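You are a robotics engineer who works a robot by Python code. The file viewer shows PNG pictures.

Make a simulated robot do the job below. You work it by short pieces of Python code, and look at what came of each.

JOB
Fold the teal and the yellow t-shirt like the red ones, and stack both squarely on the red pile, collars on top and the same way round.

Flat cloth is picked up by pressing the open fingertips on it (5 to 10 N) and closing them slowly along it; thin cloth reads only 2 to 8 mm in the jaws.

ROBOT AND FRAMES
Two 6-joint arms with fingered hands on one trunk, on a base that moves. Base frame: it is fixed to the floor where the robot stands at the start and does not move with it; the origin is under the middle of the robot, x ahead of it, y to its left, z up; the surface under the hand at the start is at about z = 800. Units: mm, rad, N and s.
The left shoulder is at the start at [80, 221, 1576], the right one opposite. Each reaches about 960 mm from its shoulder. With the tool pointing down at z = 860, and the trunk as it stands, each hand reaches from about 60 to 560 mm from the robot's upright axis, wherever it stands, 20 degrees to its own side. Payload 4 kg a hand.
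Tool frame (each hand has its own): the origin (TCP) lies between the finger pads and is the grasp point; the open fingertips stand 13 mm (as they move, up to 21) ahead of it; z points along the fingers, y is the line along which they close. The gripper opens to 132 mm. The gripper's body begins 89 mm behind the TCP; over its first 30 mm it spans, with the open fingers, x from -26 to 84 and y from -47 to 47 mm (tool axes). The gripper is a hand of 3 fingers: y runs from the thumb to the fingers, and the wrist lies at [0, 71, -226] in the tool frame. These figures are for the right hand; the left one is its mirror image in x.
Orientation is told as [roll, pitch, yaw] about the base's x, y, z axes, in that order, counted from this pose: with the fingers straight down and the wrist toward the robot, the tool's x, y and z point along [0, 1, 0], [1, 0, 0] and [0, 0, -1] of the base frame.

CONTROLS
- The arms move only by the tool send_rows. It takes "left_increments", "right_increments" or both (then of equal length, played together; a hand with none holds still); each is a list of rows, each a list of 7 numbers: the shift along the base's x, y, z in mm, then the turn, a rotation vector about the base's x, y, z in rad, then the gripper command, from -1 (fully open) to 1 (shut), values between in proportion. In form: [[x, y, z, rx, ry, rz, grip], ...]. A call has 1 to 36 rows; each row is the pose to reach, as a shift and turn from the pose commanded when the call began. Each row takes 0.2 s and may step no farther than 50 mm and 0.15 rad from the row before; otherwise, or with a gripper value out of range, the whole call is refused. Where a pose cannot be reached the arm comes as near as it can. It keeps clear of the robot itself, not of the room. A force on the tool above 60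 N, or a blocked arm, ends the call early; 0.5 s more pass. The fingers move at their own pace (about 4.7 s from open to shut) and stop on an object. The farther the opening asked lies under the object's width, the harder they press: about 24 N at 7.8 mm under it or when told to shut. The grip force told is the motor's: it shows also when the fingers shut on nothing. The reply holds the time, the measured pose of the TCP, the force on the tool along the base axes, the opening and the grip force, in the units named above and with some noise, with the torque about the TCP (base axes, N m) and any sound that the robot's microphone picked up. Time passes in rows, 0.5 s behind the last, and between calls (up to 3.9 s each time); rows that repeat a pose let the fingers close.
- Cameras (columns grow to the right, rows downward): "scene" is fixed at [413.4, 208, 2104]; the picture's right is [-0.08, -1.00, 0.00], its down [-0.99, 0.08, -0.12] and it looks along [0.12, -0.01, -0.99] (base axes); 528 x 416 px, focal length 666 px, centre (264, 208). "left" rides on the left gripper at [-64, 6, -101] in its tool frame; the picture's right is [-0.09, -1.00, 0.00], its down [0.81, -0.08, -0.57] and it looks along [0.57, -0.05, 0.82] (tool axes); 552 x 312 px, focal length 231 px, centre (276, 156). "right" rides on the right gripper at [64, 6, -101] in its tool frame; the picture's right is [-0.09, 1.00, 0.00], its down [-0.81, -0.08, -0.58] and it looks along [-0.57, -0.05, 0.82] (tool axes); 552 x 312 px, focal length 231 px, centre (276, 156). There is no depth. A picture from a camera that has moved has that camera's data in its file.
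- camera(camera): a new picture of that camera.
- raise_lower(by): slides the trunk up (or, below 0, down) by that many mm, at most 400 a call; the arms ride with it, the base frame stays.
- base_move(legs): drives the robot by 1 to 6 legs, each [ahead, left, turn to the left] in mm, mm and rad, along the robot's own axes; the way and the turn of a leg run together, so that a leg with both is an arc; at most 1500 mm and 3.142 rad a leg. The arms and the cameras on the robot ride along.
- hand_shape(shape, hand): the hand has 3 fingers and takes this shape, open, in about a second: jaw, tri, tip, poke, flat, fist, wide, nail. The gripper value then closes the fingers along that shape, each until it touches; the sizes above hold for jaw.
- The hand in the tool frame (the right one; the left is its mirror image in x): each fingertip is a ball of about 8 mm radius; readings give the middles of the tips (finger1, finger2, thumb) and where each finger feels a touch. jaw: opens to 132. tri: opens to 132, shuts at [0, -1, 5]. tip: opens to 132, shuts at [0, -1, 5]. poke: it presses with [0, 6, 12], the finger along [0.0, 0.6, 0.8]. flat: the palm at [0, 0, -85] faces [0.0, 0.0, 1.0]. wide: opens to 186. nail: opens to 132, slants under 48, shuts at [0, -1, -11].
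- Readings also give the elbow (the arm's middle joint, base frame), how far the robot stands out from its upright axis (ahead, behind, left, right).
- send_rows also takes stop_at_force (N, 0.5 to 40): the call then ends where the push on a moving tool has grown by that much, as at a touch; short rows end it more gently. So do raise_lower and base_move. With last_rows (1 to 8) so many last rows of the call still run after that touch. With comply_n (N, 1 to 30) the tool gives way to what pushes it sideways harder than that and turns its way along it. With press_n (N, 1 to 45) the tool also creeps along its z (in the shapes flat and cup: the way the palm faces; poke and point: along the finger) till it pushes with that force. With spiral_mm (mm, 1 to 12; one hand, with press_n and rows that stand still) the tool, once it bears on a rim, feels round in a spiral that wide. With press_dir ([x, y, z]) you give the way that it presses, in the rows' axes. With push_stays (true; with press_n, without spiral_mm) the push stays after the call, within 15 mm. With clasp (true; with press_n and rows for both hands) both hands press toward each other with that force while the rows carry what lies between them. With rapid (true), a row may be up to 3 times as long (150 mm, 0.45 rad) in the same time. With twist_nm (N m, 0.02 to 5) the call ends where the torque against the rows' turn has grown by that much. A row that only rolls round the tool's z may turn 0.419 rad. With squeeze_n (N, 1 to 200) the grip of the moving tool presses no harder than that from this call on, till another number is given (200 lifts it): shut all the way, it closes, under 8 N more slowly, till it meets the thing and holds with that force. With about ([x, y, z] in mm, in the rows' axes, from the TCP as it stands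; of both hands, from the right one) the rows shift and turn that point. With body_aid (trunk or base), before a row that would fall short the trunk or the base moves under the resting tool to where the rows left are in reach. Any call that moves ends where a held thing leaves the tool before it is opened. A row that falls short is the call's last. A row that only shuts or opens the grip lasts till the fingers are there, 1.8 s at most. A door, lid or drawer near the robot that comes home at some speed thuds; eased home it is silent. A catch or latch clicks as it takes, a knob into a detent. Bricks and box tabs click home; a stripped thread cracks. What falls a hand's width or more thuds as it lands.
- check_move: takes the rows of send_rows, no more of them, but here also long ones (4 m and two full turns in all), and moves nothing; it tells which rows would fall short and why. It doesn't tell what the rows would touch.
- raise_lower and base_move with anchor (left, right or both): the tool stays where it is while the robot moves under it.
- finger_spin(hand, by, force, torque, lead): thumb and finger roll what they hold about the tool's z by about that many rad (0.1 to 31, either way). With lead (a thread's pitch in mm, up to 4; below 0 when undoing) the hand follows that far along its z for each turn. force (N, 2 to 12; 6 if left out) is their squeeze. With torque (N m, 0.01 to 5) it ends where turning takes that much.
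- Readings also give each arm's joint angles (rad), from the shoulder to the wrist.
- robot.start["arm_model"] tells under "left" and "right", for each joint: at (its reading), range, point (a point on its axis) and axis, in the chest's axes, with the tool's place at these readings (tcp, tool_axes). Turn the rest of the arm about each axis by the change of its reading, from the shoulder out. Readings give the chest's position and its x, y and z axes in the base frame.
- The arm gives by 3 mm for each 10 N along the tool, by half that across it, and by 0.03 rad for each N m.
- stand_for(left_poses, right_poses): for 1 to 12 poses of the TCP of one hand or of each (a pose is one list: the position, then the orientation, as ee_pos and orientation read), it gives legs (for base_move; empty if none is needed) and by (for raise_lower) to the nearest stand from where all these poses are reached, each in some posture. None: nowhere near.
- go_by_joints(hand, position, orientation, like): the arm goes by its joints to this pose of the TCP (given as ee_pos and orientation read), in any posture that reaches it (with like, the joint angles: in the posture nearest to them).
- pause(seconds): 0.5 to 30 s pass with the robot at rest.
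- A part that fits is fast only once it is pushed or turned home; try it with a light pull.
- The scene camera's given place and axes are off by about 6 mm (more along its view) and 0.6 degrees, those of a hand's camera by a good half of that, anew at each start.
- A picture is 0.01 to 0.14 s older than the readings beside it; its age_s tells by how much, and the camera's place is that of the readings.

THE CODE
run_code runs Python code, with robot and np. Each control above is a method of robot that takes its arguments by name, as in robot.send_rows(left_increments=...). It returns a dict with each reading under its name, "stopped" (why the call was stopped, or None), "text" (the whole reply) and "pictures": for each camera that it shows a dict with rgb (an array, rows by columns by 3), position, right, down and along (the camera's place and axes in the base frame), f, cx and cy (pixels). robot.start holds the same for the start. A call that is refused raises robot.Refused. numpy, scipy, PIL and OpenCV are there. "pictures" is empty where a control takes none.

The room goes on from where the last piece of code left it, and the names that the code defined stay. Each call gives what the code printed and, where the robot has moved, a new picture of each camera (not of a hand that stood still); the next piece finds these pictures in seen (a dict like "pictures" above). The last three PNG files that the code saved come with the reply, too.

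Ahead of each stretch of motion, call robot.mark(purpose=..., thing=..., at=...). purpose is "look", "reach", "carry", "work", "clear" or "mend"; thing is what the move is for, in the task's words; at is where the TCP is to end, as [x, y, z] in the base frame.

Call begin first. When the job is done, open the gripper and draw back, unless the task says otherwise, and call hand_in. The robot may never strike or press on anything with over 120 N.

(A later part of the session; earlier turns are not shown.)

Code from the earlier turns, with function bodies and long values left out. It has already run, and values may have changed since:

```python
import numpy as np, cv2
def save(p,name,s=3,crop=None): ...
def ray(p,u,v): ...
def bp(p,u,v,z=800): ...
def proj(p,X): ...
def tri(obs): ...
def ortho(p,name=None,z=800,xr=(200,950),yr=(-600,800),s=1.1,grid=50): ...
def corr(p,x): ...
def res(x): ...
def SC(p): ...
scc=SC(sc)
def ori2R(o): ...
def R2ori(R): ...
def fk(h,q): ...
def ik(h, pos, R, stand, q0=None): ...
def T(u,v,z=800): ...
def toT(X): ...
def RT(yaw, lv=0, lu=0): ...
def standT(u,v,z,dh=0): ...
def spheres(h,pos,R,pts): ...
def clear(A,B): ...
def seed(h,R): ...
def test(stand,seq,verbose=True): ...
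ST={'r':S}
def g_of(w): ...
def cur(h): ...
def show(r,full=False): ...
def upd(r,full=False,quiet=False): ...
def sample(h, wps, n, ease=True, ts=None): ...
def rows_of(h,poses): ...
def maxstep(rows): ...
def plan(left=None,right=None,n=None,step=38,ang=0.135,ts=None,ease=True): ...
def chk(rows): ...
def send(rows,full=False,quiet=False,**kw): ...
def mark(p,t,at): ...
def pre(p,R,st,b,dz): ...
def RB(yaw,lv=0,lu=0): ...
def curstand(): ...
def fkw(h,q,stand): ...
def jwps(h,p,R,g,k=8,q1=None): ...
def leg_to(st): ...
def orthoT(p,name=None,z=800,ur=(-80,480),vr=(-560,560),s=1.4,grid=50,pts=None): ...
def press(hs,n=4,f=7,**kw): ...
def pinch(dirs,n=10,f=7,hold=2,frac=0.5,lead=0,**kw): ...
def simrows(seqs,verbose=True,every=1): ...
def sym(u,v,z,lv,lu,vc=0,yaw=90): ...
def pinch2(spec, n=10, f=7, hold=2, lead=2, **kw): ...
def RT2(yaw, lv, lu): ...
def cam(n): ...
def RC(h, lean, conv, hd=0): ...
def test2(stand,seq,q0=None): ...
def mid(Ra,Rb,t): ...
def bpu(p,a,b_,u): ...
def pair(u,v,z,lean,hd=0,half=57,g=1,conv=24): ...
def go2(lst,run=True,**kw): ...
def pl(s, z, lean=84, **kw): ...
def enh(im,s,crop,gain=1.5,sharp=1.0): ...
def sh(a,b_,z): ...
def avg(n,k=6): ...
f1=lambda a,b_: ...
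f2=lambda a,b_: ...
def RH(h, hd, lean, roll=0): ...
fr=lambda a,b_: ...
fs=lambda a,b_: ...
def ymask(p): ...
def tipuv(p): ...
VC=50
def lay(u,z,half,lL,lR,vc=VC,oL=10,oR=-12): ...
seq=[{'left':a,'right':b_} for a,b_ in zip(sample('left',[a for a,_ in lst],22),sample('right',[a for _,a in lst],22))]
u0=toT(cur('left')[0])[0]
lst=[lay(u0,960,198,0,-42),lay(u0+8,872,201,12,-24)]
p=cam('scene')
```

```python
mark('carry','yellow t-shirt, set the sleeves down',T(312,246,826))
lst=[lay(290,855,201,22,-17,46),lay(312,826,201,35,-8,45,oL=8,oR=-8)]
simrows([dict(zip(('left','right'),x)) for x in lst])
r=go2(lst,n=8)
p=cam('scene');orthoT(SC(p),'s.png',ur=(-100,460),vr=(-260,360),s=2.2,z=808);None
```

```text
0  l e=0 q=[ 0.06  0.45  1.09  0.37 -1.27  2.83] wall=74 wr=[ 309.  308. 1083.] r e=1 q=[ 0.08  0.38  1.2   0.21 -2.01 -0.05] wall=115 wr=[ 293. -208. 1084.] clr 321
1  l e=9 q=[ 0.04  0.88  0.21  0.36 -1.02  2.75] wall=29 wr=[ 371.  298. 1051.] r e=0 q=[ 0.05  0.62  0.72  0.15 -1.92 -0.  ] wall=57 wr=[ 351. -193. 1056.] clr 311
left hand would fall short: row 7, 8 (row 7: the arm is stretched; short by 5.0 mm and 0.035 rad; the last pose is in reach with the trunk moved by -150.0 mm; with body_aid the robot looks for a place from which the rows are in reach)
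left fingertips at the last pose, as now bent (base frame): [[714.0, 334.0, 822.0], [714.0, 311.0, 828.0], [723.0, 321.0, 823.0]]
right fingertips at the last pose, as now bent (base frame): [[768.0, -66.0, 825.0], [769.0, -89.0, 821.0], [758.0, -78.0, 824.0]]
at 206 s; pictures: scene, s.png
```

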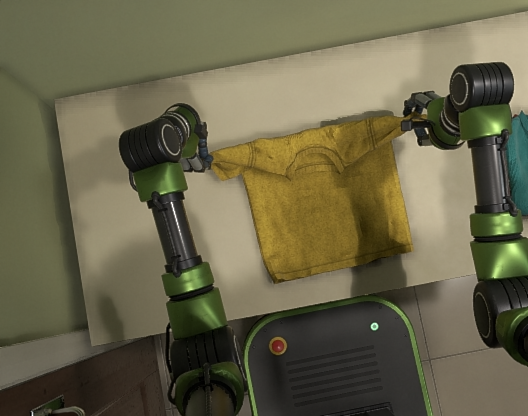

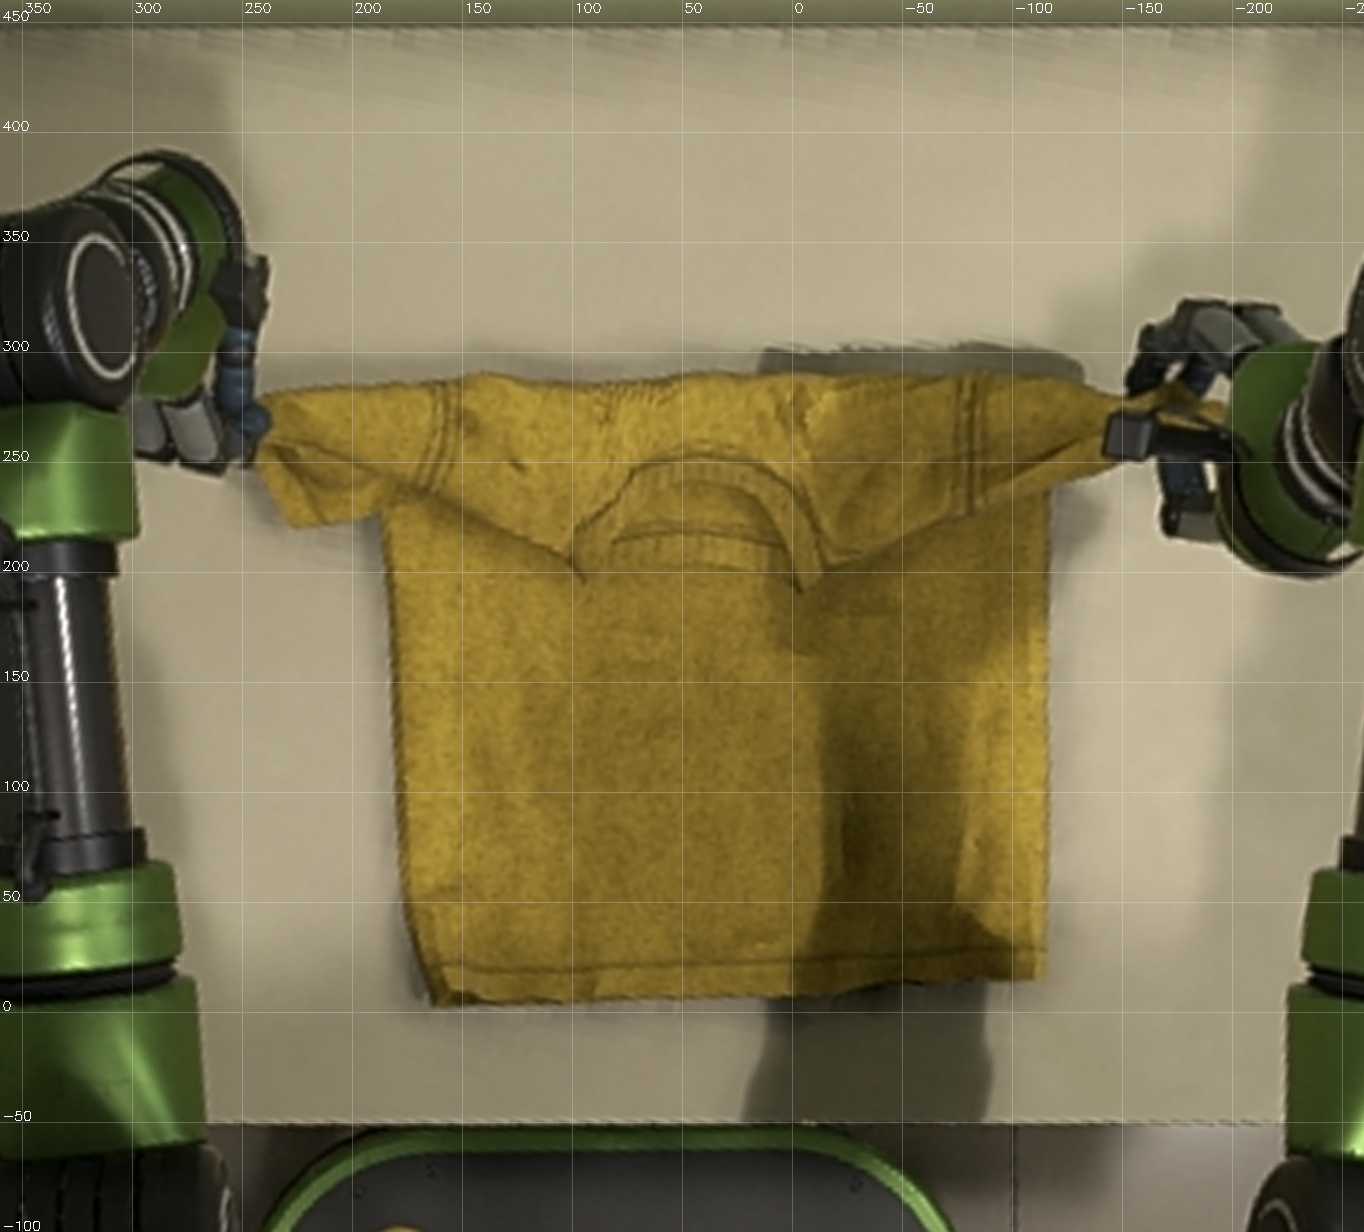

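```python
import inspect
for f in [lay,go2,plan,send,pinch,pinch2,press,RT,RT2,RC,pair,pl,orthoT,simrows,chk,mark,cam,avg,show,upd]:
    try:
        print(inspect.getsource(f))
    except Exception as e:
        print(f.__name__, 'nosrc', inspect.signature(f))
```

```text
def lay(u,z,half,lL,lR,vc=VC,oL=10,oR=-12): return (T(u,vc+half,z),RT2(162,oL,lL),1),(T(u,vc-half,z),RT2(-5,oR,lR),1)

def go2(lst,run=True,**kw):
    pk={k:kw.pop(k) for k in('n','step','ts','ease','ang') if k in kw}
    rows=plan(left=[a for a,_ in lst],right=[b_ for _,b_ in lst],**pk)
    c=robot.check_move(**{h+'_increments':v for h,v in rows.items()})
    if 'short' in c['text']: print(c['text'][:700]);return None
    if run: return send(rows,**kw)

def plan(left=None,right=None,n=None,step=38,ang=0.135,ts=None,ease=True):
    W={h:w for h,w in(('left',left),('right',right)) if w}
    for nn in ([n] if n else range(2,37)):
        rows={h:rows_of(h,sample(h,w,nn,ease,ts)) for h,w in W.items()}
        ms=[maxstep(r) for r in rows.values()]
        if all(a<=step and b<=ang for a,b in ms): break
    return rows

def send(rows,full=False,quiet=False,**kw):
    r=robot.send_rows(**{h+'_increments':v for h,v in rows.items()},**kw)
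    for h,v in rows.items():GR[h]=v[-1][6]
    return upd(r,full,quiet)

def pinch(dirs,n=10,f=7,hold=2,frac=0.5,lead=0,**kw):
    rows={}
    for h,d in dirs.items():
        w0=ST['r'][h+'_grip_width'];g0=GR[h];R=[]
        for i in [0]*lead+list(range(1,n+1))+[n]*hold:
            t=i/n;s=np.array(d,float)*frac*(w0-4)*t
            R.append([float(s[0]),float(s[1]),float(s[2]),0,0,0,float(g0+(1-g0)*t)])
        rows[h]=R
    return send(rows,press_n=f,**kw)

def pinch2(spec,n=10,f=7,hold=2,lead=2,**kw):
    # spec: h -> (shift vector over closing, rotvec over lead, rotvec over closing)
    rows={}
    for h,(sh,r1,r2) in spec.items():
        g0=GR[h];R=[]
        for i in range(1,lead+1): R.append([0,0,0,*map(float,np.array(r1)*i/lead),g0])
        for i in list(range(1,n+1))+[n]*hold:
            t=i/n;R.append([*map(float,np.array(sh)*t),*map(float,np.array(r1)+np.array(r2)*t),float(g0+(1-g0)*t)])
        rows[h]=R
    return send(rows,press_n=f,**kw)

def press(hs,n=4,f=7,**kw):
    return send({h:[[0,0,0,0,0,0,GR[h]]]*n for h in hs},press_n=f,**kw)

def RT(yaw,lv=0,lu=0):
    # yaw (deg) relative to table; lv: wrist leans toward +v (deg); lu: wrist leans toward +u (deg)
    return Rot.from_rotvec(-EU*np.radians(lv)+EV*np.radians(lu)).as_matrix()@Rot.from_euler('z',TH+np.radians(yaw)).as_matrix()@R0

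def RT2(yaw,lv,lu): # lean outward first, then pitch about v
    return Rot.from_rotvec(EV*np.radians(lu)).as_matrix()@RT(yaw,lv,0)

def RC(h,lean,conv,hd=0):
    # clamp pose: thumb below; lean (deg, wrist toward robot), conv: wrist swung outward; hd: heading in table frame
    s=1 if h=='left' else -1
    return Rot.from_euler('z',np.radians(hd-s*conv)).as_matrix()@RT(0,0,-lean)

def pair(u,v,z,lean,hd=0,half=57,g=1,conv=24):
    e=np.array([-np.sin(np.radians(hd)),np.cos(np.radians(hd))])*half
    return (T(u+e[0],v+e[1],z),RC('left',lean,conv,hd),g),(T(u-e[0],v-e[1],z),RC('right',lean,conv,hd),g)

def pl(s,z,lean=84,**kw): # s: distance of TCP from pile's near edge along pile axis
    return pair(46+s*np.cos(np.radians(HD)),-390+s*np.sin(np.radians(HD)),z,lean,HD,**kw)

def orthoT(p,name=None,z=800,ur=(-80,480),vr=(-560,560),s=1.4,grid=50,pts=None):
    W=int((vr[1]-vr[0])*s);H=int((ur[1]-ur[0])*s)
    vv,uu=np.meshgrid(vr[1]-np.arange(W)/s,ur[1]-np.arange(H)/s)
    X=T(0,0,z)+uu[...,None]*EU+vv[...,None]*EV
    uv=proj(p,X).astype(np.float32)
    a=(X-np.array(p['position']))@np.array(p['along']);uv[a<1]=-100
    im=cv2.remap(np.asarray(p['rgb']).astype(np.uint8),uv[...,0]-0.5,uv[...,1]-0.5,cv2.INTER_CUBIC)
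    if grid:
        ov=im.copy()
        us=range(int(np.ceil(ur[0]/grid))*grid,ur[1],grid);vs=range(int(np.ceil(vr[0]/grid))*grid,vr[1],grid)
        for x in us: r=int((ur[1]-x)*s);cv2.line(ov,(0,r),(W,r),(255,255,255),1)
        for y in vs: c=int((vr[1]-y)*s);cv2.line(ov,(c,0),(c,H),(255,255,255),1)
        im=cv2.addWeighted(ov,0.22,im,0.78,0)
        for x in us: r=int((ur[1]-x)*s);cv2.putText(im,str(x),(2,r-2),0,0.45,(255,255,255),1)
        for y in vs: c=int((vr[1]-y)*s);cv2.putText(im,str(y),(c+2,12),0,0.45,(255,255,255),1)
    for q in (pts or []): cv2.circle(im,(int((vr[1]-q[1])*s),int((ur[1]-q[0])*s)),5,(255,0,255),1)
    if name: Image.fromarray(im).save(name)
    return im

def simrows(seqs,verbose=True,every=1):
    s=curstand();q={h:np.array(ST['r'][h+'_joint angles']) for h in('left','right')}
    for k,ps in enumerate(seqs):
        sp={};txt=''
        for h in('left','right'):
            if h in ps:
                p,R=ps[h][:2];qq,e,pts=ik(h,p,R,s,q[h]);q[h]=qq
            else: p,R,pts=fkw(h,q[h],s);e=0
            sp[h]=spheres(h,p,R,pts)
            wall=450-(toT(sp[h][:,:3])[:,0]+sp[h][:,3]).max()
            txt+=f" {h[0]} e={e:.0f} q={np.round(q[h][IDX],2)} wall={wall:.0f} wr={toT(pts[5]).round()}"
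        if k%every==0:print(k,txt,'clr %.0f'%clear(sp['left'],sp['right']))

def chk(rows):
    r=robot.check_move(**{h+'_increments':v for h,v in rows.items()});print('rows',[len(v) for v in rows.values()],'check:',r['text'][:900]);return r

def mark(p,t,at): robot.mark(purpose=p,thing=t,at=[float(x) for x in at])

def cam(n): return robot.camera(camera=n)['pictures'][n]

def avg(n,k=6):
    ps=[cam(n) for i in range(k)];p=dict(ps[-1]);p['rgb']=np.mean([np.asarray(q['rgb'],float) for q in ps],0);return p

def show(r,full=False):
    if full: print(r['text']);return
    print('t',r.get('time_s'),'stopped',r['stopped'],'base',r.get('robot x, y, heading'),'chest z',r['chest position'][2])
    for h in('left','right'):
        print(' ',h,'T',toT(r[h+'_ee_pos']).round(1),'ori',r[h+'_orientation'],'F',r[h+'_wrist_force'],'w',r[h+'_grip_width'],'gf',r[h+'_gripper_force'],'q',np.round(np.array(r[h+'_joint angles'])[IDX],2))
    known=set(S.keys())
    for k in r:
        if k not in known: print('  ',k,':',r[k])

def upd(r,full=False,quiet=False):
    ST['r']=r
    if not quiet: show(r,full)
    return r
at 206 s; pictures: none, as the robot has not moved
```

```python
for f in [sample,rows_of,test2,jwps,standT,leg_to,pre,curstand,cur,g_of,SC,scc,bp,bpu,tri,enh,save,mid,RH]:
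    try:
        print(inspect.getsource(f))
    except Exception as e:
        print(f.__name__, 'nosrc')
show(ST['r'])
p=SC(avg('scene'))
orthoT(p,'o.png',z=810,ur=(-80,480),vr=(-560,460))
save(avg('left'),'l.png');save(avg('right'),'r.png')
```

```text
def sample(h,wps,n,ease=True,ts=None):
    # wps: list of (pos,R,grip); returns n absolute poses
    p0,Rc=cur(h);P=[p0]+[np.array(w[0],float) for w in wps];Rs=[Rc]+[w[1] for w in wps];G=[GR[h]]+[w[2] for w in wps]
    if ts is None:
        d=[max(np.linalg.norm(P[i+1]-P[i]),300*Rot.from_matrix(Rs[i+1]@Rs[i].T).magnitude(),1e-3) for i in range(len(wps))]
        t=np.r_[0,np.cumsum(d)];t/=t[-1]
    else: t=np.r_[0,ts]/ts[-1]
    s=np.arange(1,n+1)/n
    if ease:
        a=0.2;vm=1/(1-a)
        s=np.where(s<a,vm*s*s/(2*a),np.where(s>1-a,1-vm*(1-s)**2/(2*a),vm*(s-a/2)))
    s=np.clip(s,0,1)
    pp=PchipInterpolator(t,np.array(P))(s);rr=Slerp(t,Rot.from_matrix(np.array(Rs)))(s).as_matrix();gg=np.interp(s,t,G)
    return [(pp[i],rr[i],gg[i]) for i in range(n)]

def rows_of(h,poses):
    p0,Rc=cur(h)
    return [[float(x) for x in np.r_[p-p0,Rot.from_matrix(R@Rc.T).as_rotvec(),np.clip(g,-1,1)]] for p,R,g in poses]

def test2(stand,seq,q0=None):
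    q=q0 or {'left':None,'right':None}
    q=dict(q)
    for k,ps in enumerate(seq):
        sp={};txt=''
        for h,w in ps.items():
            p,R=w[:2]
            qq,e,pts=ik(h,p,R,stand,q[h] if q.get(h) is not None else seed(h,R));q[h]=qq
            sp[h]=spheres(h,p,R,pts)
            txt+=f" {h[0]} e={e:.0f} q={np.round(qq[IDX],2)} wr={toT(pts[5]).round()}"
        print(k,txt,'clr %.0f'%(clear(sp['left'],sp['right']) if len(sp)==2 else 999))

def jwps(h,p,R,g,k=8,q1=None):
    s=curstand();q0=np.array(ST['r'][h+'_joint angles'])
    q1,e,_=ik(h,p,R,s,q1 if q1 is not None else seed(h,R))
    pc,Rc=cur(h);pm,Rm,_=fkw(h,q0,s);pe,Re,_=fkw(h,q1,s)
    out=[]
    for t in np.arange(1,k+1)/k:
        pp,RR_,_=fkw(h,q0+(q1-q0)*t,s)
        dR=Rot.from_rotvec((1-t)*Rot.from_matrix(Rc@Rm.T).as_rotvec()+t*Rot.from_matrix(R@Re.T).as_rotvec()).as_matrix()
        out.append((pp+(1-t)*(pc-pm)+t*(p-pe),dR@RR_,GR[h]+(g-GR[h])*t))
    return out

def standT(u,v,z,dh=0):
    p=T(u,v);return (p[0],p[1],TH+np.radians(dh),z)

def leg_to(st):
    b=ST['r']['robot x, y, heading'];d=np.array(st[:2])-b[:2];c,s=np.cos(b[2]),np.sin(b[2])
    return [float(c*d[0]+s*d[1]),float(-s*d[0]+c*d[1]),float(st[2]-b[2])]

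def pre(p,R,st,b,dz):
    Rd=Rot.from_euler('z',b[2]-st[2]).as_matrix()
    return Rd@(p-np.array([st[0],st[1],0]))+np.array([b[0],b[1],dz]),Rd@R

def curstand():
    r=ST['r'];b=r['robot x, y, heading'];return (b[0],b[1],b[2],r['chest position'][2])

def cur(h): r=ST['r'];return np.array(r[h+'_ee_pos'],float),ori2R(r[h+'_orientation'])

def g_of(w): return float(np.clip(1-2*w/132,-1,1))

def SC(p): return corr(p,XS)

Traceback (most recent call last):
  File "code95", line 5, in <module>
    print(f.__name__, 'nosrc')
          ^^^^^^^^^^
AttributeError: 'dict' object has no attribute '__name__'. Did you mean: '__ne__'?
at 206 s; pictures: none, as the robot has not moved
```

```python
show(ST['r'])
p=SC(avg('scene'))
orthoT(p,'o.png',z=810,ur=(-80,480),vr=(-560,460))
save(avg('left'),'l.png');save(avg('right'),'r.png')
```

```text
t 205.5 stopped None base [121.9, 60.6, 0.114] chest z 1448.9
  left T [260.5 248.  872.7] ori [0.232, -0.14, 2.929] F [1.5, -0.2, -0.7] w 4.2 gf 24.1 q [ 0.08  0.24  1.46  0.4  -1.25  2.8 ]
  right T [ 259.4 -154.3  872.2] ori [0.244, -0.401, 0.012] F [-0.2, 2.1, -1.8] w 6.6 gf 24.3 q [ 0.08  0.22  1.5   0.21 -2.01 -0.05]
at 206 s; pictures: o.png, l.png, r.png
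```

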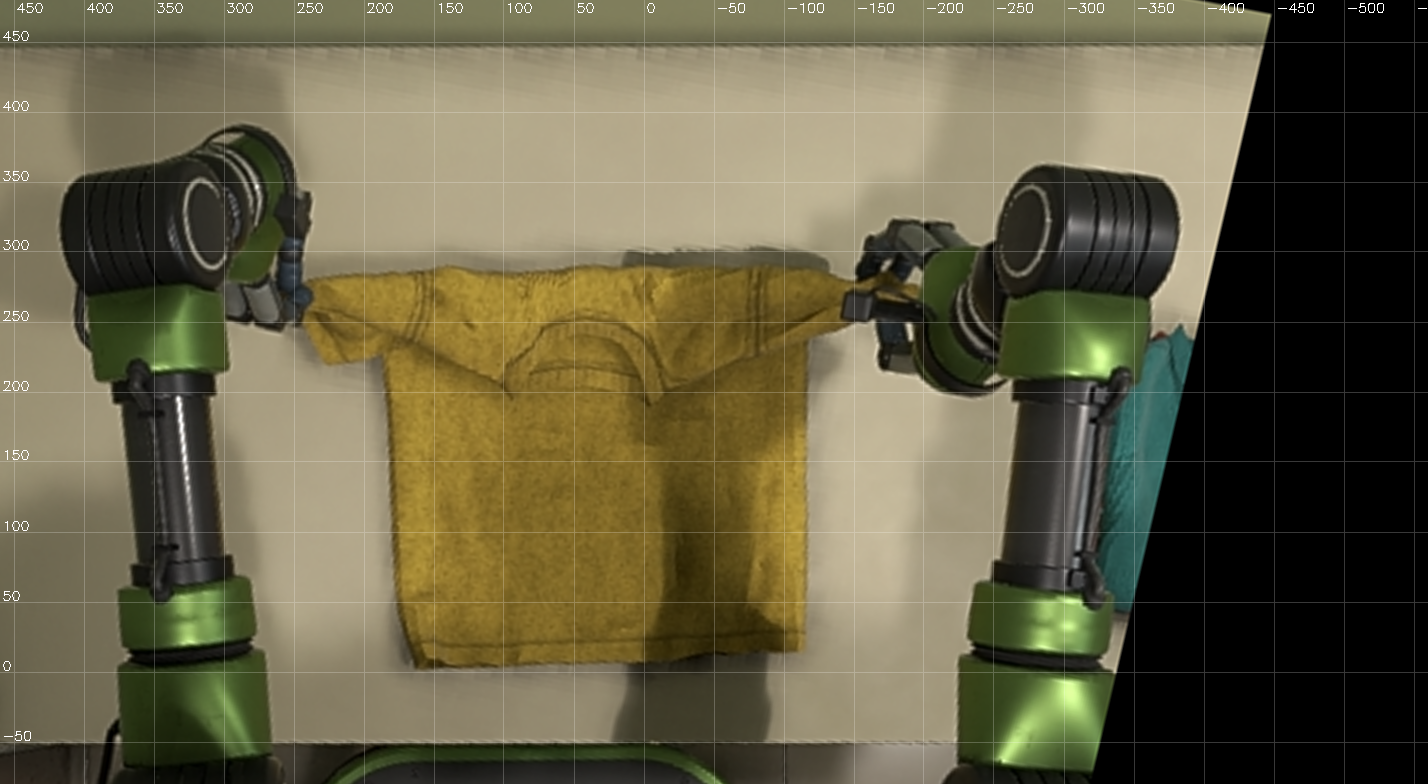

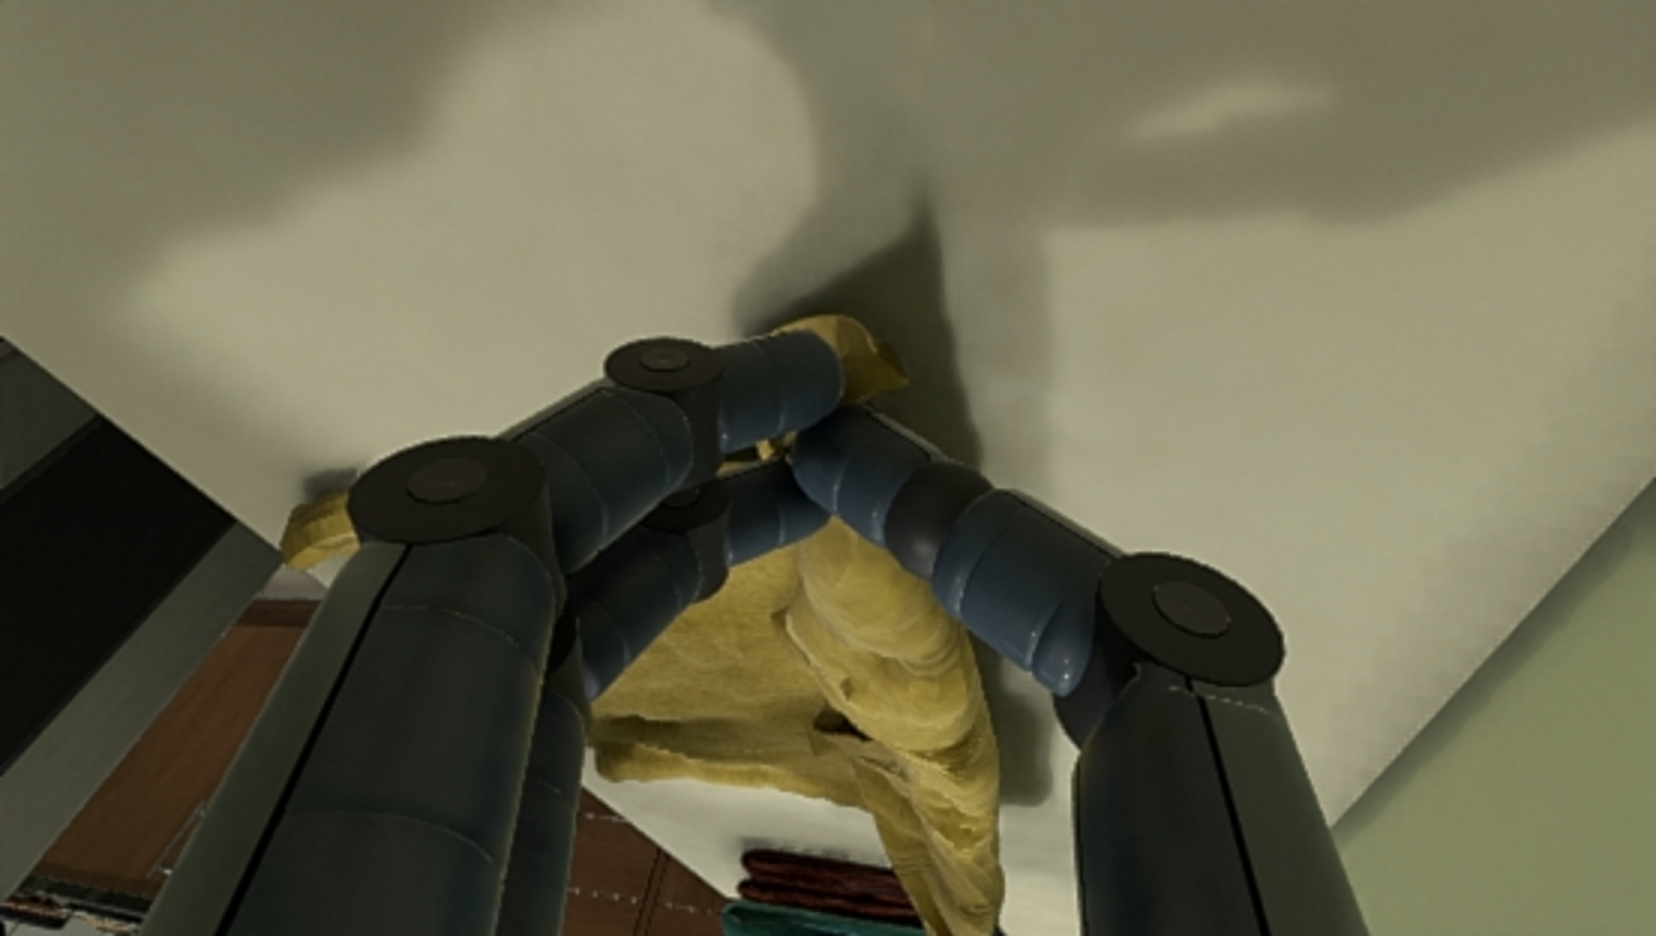

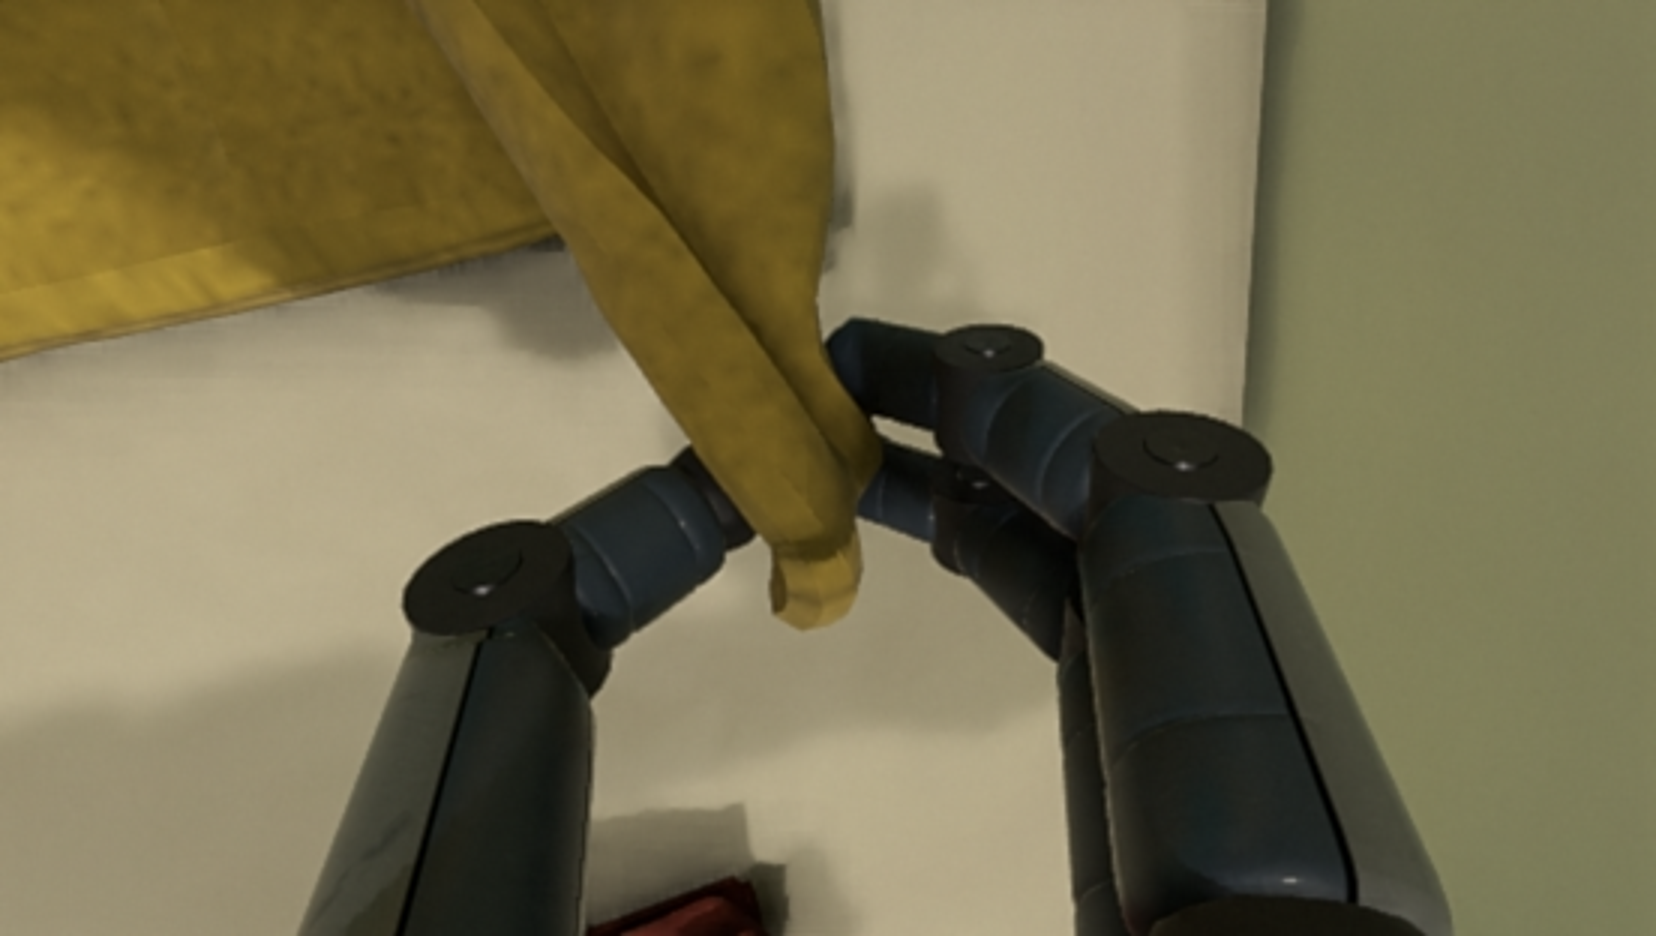

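```python
mark('carry','yellow t-shirt',T(315,246,828))
r=go2([lay(290,858,201,16,-19,46),lay(315,828,201,20,-14,45,oL=8,oR=-8)],n=8)
if r:
    p=SC(avg('scene'))
    orthoT(p,'o.png',z=810,ur=(-80,480),vr=(-400,460),s=1.7)
    save(avg('left'),'l.png',2);save(avg('right'),'r.png',2)
```

```text
t 208.1 stopped None base [122.2, 60.6, 0.114] chest z 1448.9
  left T [317.4 246.  827.1] ori [0.244, -0.286, 2.923] F [0.8, 0.4, -0.7] w 4.2 gf 23.9 q [ 0.05  0.53  0.9   0.36 -1.12  2.77]
  right T [ 316.8 -156.3  826.8] ori [0.161, -0.229, 0.019] F [-0.3, 1.7, -0.8] w 6.6 gf 24.7 q [ 0.05  0.53  0.91  0.15 -1.9  -0.01]
   left joints allow a turn about the tool's z of : [0.698, -0.175]
   right joints allow a turn about the tool's z of : [2.967, -2.967]
at 208 s; pictures: scene, right, left, o.png, l.png, r.png
```

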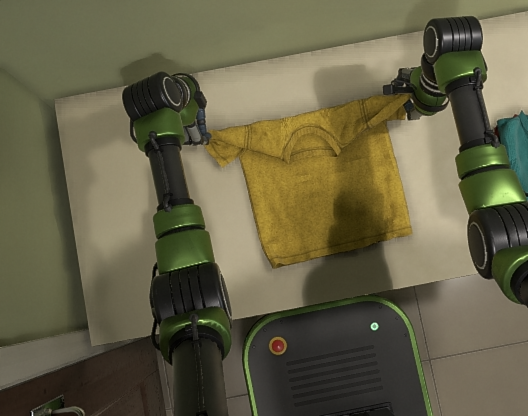

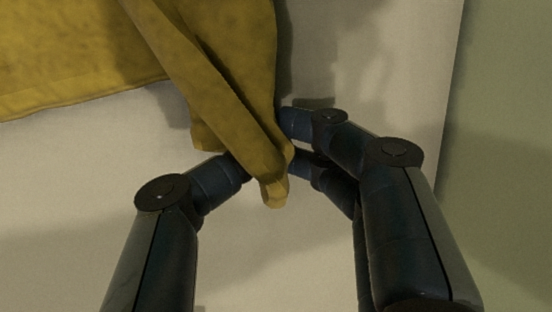

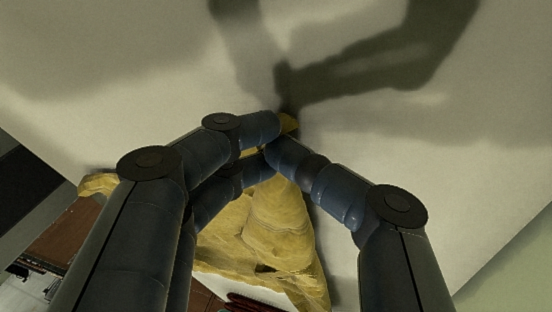

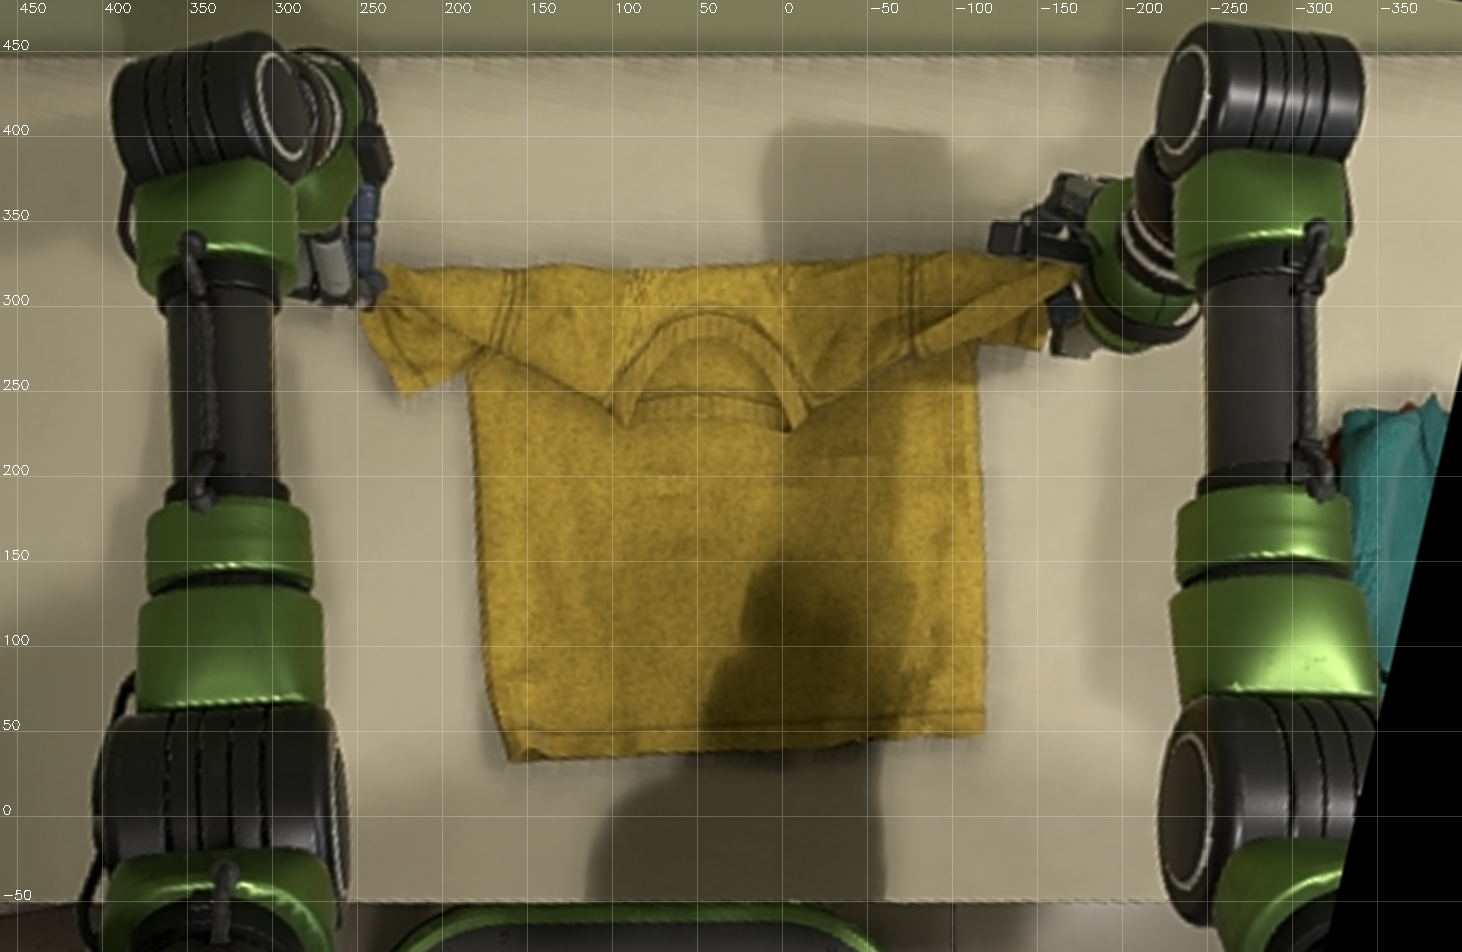

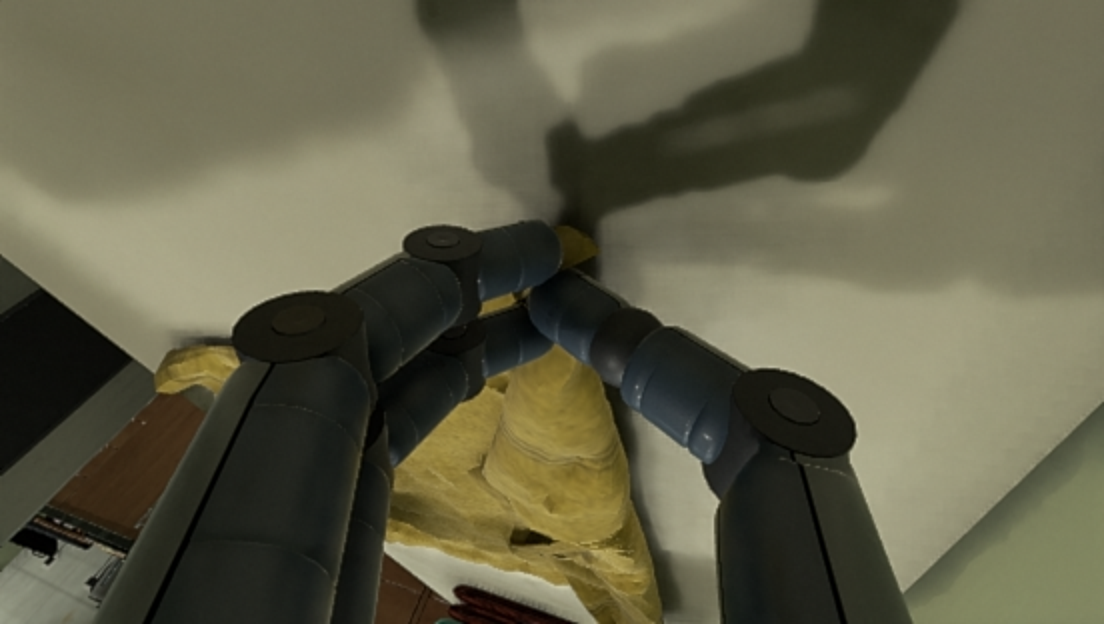

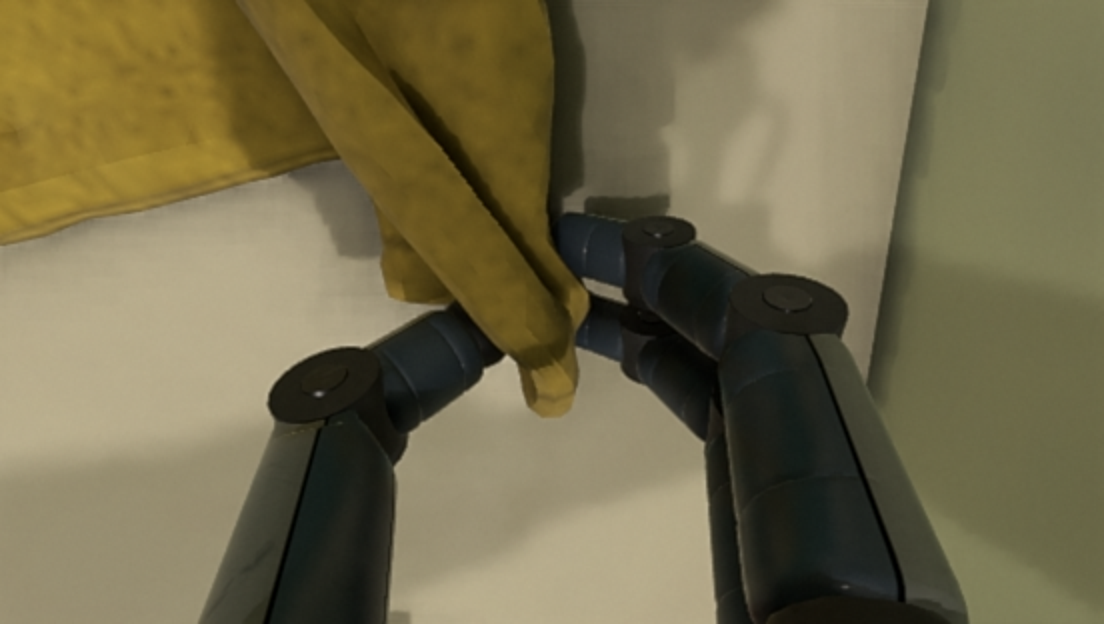

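```python
s=curstand();print(s,toT(np.array([s[0],s[1],0])))
L=[(T(320,252,830),RT2(162,8,18),g_of(26)),(T(318,278,850),RT2(158,8,12),g_of(44)),(T(230,220,905),RT(128,6,3),g_of(80)),(T(95,60,880),RT(95,2,0),g_of(118)),(T(72,30,835),RT(92,0,0),g_of(120))]
Rr=[(T(320,-162,829),RT2(-5,-8,-14),g_of(28)),(T(326,-202,845),RT2(-8,-10,-14),g_of(46)),(T(300,-185,905),RT(-35,-8,-12),g_of(80)),(T(270,-90,905),RT(-70,-6,-8),g_of(112)),(T(262,-30,890),RT(-85,-5,-6),g_of(120))]
rows=plan(left=L,right=Rr,ts=[3,6,10,15,18],n=20)
print({h:maxstep(v) for h,v in rows.items()})
chk(rows)
sl=sample('left',L,20,True,[3,6,10,15,18]);sr=sample('right',Rr,20,True,[3,6,10,15,18])
seq=[{'left':a,'right':b} for a,b in zip(sl,sr)]
seq+=[{'left':(T(28,30,817),RT(92)),'right':(T(212,45,822),RT(-88,-3,-5))},{'left':(T(28,30,817),RT(92)),'right':(T(300,48,822),RT(-88,-3,-15))},{'left':(T(28,30,817),RT(92)),'right':(T(395,52,820),RT(-88,-3,-26))}]
simrows(seq)
```

```text
(122.2, 60.6, 0.114, 1448.9) [-307.661   49.028    0.   ]
{'left': (np.float64(56.21393747720514), np.float64(0.15969773440808185)), 'right': (np.float64(26.433924505408104), np.float64(0.13880653352289796))}
rows [20, 20] check: right hand would fall short: row 9, 10, 11, 12, 13, 14 (row 9: joint 5 at its end (1 is at the shoulder); short by 13.0 mm and 0.07 rad; another posture of the arm reaches the last pose; with body_aid the robot looks for a place from which the rows are in reach)
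left fingertips at the last pose, as now bent (base frame): [[512.0, 89.0, 832.0], [489.0, 84.0, 832.0], [502.0, 78.0, 835.0]]
right fingertips at the last pose, as now bent (base frame): [[710.0, 38.0, 888.0], [687.0, 33.0, 885.0], [696.0, 46.0, 890.0]]
0  l e=0 q=[ 0.04  0.54  0.87  0.37 -1.11  2.77] wall=50 wr=[ 329.  300. 1057.] r e=0 q=[ 0.05  0.53  0.89  0.15 -1.89 -0.01] wall=76 wr=[ 332. -194. 1060.] clr 309
1  l e=0 q=[ 0.04  0.54  0.87  0.37 -1.1   2.77] wall=50 wr=[ 328.  300. 1057.] r e=0 q=[ 0.05  0.53  0.89  0.15 -1.89 -0.01] wall=76 wr=[ 332. -194. 1060.] clr 309
2  l e=0 q=[ 0.05  0.53  0.88  0.37 -1.1   2.76] wall=50 wr=[ 327.  301. 1058.] r e=0 q=[ 0.05  0.53  0.89  0.15 -1.89 -0.02] wall=76 wr=[ 332. -195. 1060.] clr 311
3  l e=0 q=[ 0.05  0.53  0.9   0.37 -1.1   2.76] wall=51 wr=[ 326.  303. 1059.] r e=0 q=[ 0.06  0.54  0.89  0.15 -1.89 -0.02] wall=74 wr=[ 334. -197. 1061.] clr 315
4  l e=0 q=[ 0.06  0.51  0.94  0.38 -1.1   2.74] wall=53 wr=[ 321.  308. 1061.] r e=0 q=[ 0.07  0.54  0.88  0.15 -1.89 -0.02] wall=73 wr=[ 335. -204. 1062.] clr 325
5  l e=0 q=[ 0.08  0.48  1.01  0.41 -1.12  2.68] wall=57 wr=[ 313.  321. 1067.] r e=0 q=[ 0.11  0.56  0.87  0.16 -1.9  -0.05] wall=70 wr=[ 338. -226. 1067.] clr 342
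6  l e=0 q=[ 0.11  0.44  1.09  0.44 -1.15  2.63] wall=62 wr=[ 303.  334. 1076.] r e=0 q=[ 0.14  0.57  0.86  0.16 -1.92 -0.07] wall=68 wr=[ 340. -248. 1073.] clr 342
7  l e=0 q=[ 0.12  0.39  1.19  0.5  -1.2   2.52] wall=74 wr=[ 289.  336. 1087.] r e=0 q=[ 0.16  0.56  0.92  0.22 -1.97  0.02] wall=69 wr=[ 339. -255. 1084.] clr 342
8  l e=0 q=[ 0.11  0.3   1.38  0.56 -1.3   2.42] wall=96 wr=[ 262.  328. 1105.] r e=10 q=[ 0.16  0.52  1.02  0.32 -2.01  0.19] wall=77 wr=[ 331. -257. 1097.] clr 342
9  l e=0 q=[ 0.09  0.21  1.56  0.61 -1.39  2.33] wall=124 wr=[ 227.  314. 1121.] r e=24 q=[ 0.16  0.45  1.17  0.42 -2.01  0.38] wall=96 wr=[ 312. -254. 1109.] clr 342
10  l e=0 q=[ 0.05  0.12  1.68  0.66 -1.44  2.23] wall=150 wr=[ 196.  297. 1126.] r e=25 q=[ 0.16  0.41  1.26  0.52 -2.01  0.57] wall=111 wr=[ 297. -251. 1116.] clr 324
11  l e=0 q=[-0.02  0.05  1.77  0.67 -1.46  2.18] wall=178 wr=[ 169.  265. 1124.] r e=16 q=[ 0.15  0.38  1.31  0.6  -2.01  0.74] wall=112 wr=[ 290. -243. 1120.] clr 292
12  l e=0 q=[-0.14 -0.02  1.84  0.66 -1.45  2.16] wall=211 wr=[ 139.  222. 1119.] r e=3 q=[ 0.12  0.36  1.35  0.67 -2.01  0.92] wall=112 wr=[ 286. -229. 1125.] clr 237
13  l e=0 q=[-0.27 -0.08  1.87  0.65 -1.43  2.14] wall=243 wr=[ 111.  179. 1113.] r e=0 q=[ 0.08  0.33  1.4   0.73 -1.95  1.1 ] wall=113 wr=[ 277. -208. 1125.] clr 184
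14  l e=0 q=[-0.38 -0.1   1.87  0.64 -1.41  2.09] wall=267 wr=[  92.  146. 1106.] r e=0 q=[ 0.04  0.3   1.44  0.77 -1.86  1.26] wall=113 wr=[ 266. -186. 1124.] clr 148
15  l e=0 q=[-0.45 -0.11  1.85  0.63 -1.39  2.08] wall=280 wr=[  82.  126. 1096.] r e=0 q=[-0.    0.27  1.47  0.78 -1.77  1.4 ] wall=114 wr=[ 258. -165. 1122.] clr 119
16  l e=0 q=[-0.49 -0.11  1.82  0.62 -1.34  2.08] wall=289 wr=[  74.  112. 1082.] r e=0 q=[-0.04  0.26  1.48  0.78 -1.69  1.5 ] wall=115 wr=[ 252. -146. 1117.] clr 100
17  l e=0 q=[-0.52 -0.11  1.78  0.61 -1.31  2.07] wall=293 wr=[  70.  104. 1071.] r e=0 q=[-0.08  0.25  1.48  0.78 -1.63  1.56] wall=115 wr=[ 248. -131. 1112.] clr 89
18  l e=0 q=[-0.53 -0.11  1.76  0.61 -1.29  2.06] wall=294 wr=[  70.  101. 1063.] r e=0 q=[-0.09  0.24  1.47  0.77 -1.59  1.6 ] wall=115 wr=[ 246. -123. 1109.] clr 83
19  l e=0 q=[-0.53 -0.11  1.75  0.61 -1.29  2.06] wall=294 wr=[  70.  101. 1061.] r e=0 q=[-0.1   0.24  1.47  0.77 -1.58  1.62] wall=115 wr=[ 245. -120. 1108.] clr 82
20  l e=0 q=[-0.6  -0.2   1.79  0.6  -1.2   2.09] wall=338 wr=[  26.  101. 1043.] r e=0 q=[-0.3   0.16  1.39  0.72 -1.31  1.71] wall=163 wr=[ 195.  -37. 1043.] clr 46
21  l e=0 q=[-0.6  -0.2   1.79  0.6  -1.2   2.09] wall=338 wr=[  26.  101. 1043.] r e=0 q=[-0.28  0.31  1.17  0.73 -1.14  1.53] wall=95 wr=[ 245.  -34. 1037.] clr 86
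22  l e=0 q=[-0.6  -0.2   1.79  0.6  -1.2   2.09] wall=338 wr=[  26.  101. 1043.] r e=0 q=[-0.25  0.53  0.78  0.84 -0.89  1.22] wall=23 wr=[ 299.  -30. 1020.] clr 109
at 208 s; pictures: scene
```

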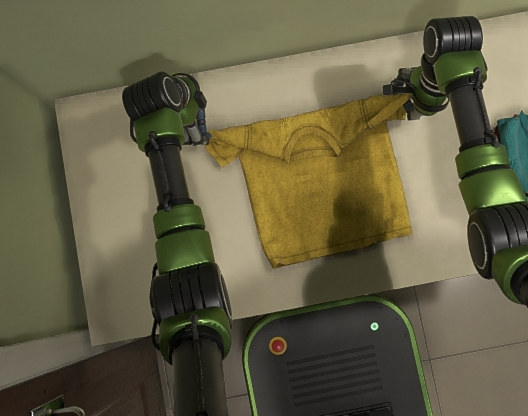

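```python
L=[(T(320,252,830),RT2(162,8,18),g_of(26)),(T(318,278,850),RT2(158,8,12),g_of(48)),(T(240,220,900),RT(132,6,3),g_of(80)),(T(95,60,880),RT(97,2,0),g_of(116)),(T(72,30,838),RT(92,0,0),g_of(120))]
Rr=[(T(320,-162,829),RT2(-5,-8,-14),g_of(28)),(T(326,-202,845),RT2(-8,-9,-19),g_of(50)),(T(305,-180,890),RT(-35,-4,-23),g_of(80)),(T(272,-70,892),RT(-74,-3,-12),g_of(116)),(T(262,-20,885),RT(-85,-4,-7),g_of(120))]
ts=[4,8,13,21,25]
rows=plan(left=L,right=Rr,ts=ts,n=25)
print({h:maxstep(v) for h,v in rows.items()})
c=chk(rows)
if 'short' not in c['text']:
    mark('reach','yellow t-shirt',T(72,30,838))
    send(rows)
    p=SC(avg('scene'))
    orthoT(p,'o.png',z=810,ur=(-80,480),vr=(-400,460),s=1.7)
    save(avg('left'),'l.png',2);save(avg('right'),'r.png',2)
```

```text
{'left': (np.float64(39.981365483416646), np.float64(0.12531758299154697)), 'right': (np.float64(20.766413166374495), np.float64(0.12254787670695753))}
rows [25, 25] check: every row is in reach
left fingertips at the last pose, as now bent (base frame): [[512.0, 89.0, 835.0], [489.0, 84.0, 835.0], [502.0, 78.0, 838.0]]
right fingertips at the last pose, as now bent (base frame): [[709.0, 48.0, 883.0], [686.0, 43.0, 880.0], [695.0, 56.0, 885.0]]
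t 213.7 stopped None base [122.2, 60.6, 0.114] chest z 1448.9
  left T [ 71.9  30.  838.1] ori [0.0, -0.005, 1.714] F [0.8, -0.2, -0.1] w 118.8 gf 0.2 q [-0.53 -0.11  1.77  0.6  -1.3   2.07]
  right T [262.6 -19.8 885.3] ori [0.124, 0.056, -1.382] F [-0.5, 0.8, -0.5] w 121.5 gf 0.1 q [-0.14  0.24  1.47  0.74 -1.54  1.63]
   left joints allow a turn about the tool's z of : [1.047, -0.698]
   right joints allow a turn about the tool's z of : [1.222, -0.873]
at 214 s; pictures: scene, right, left, o.png, l.png, r.png
```

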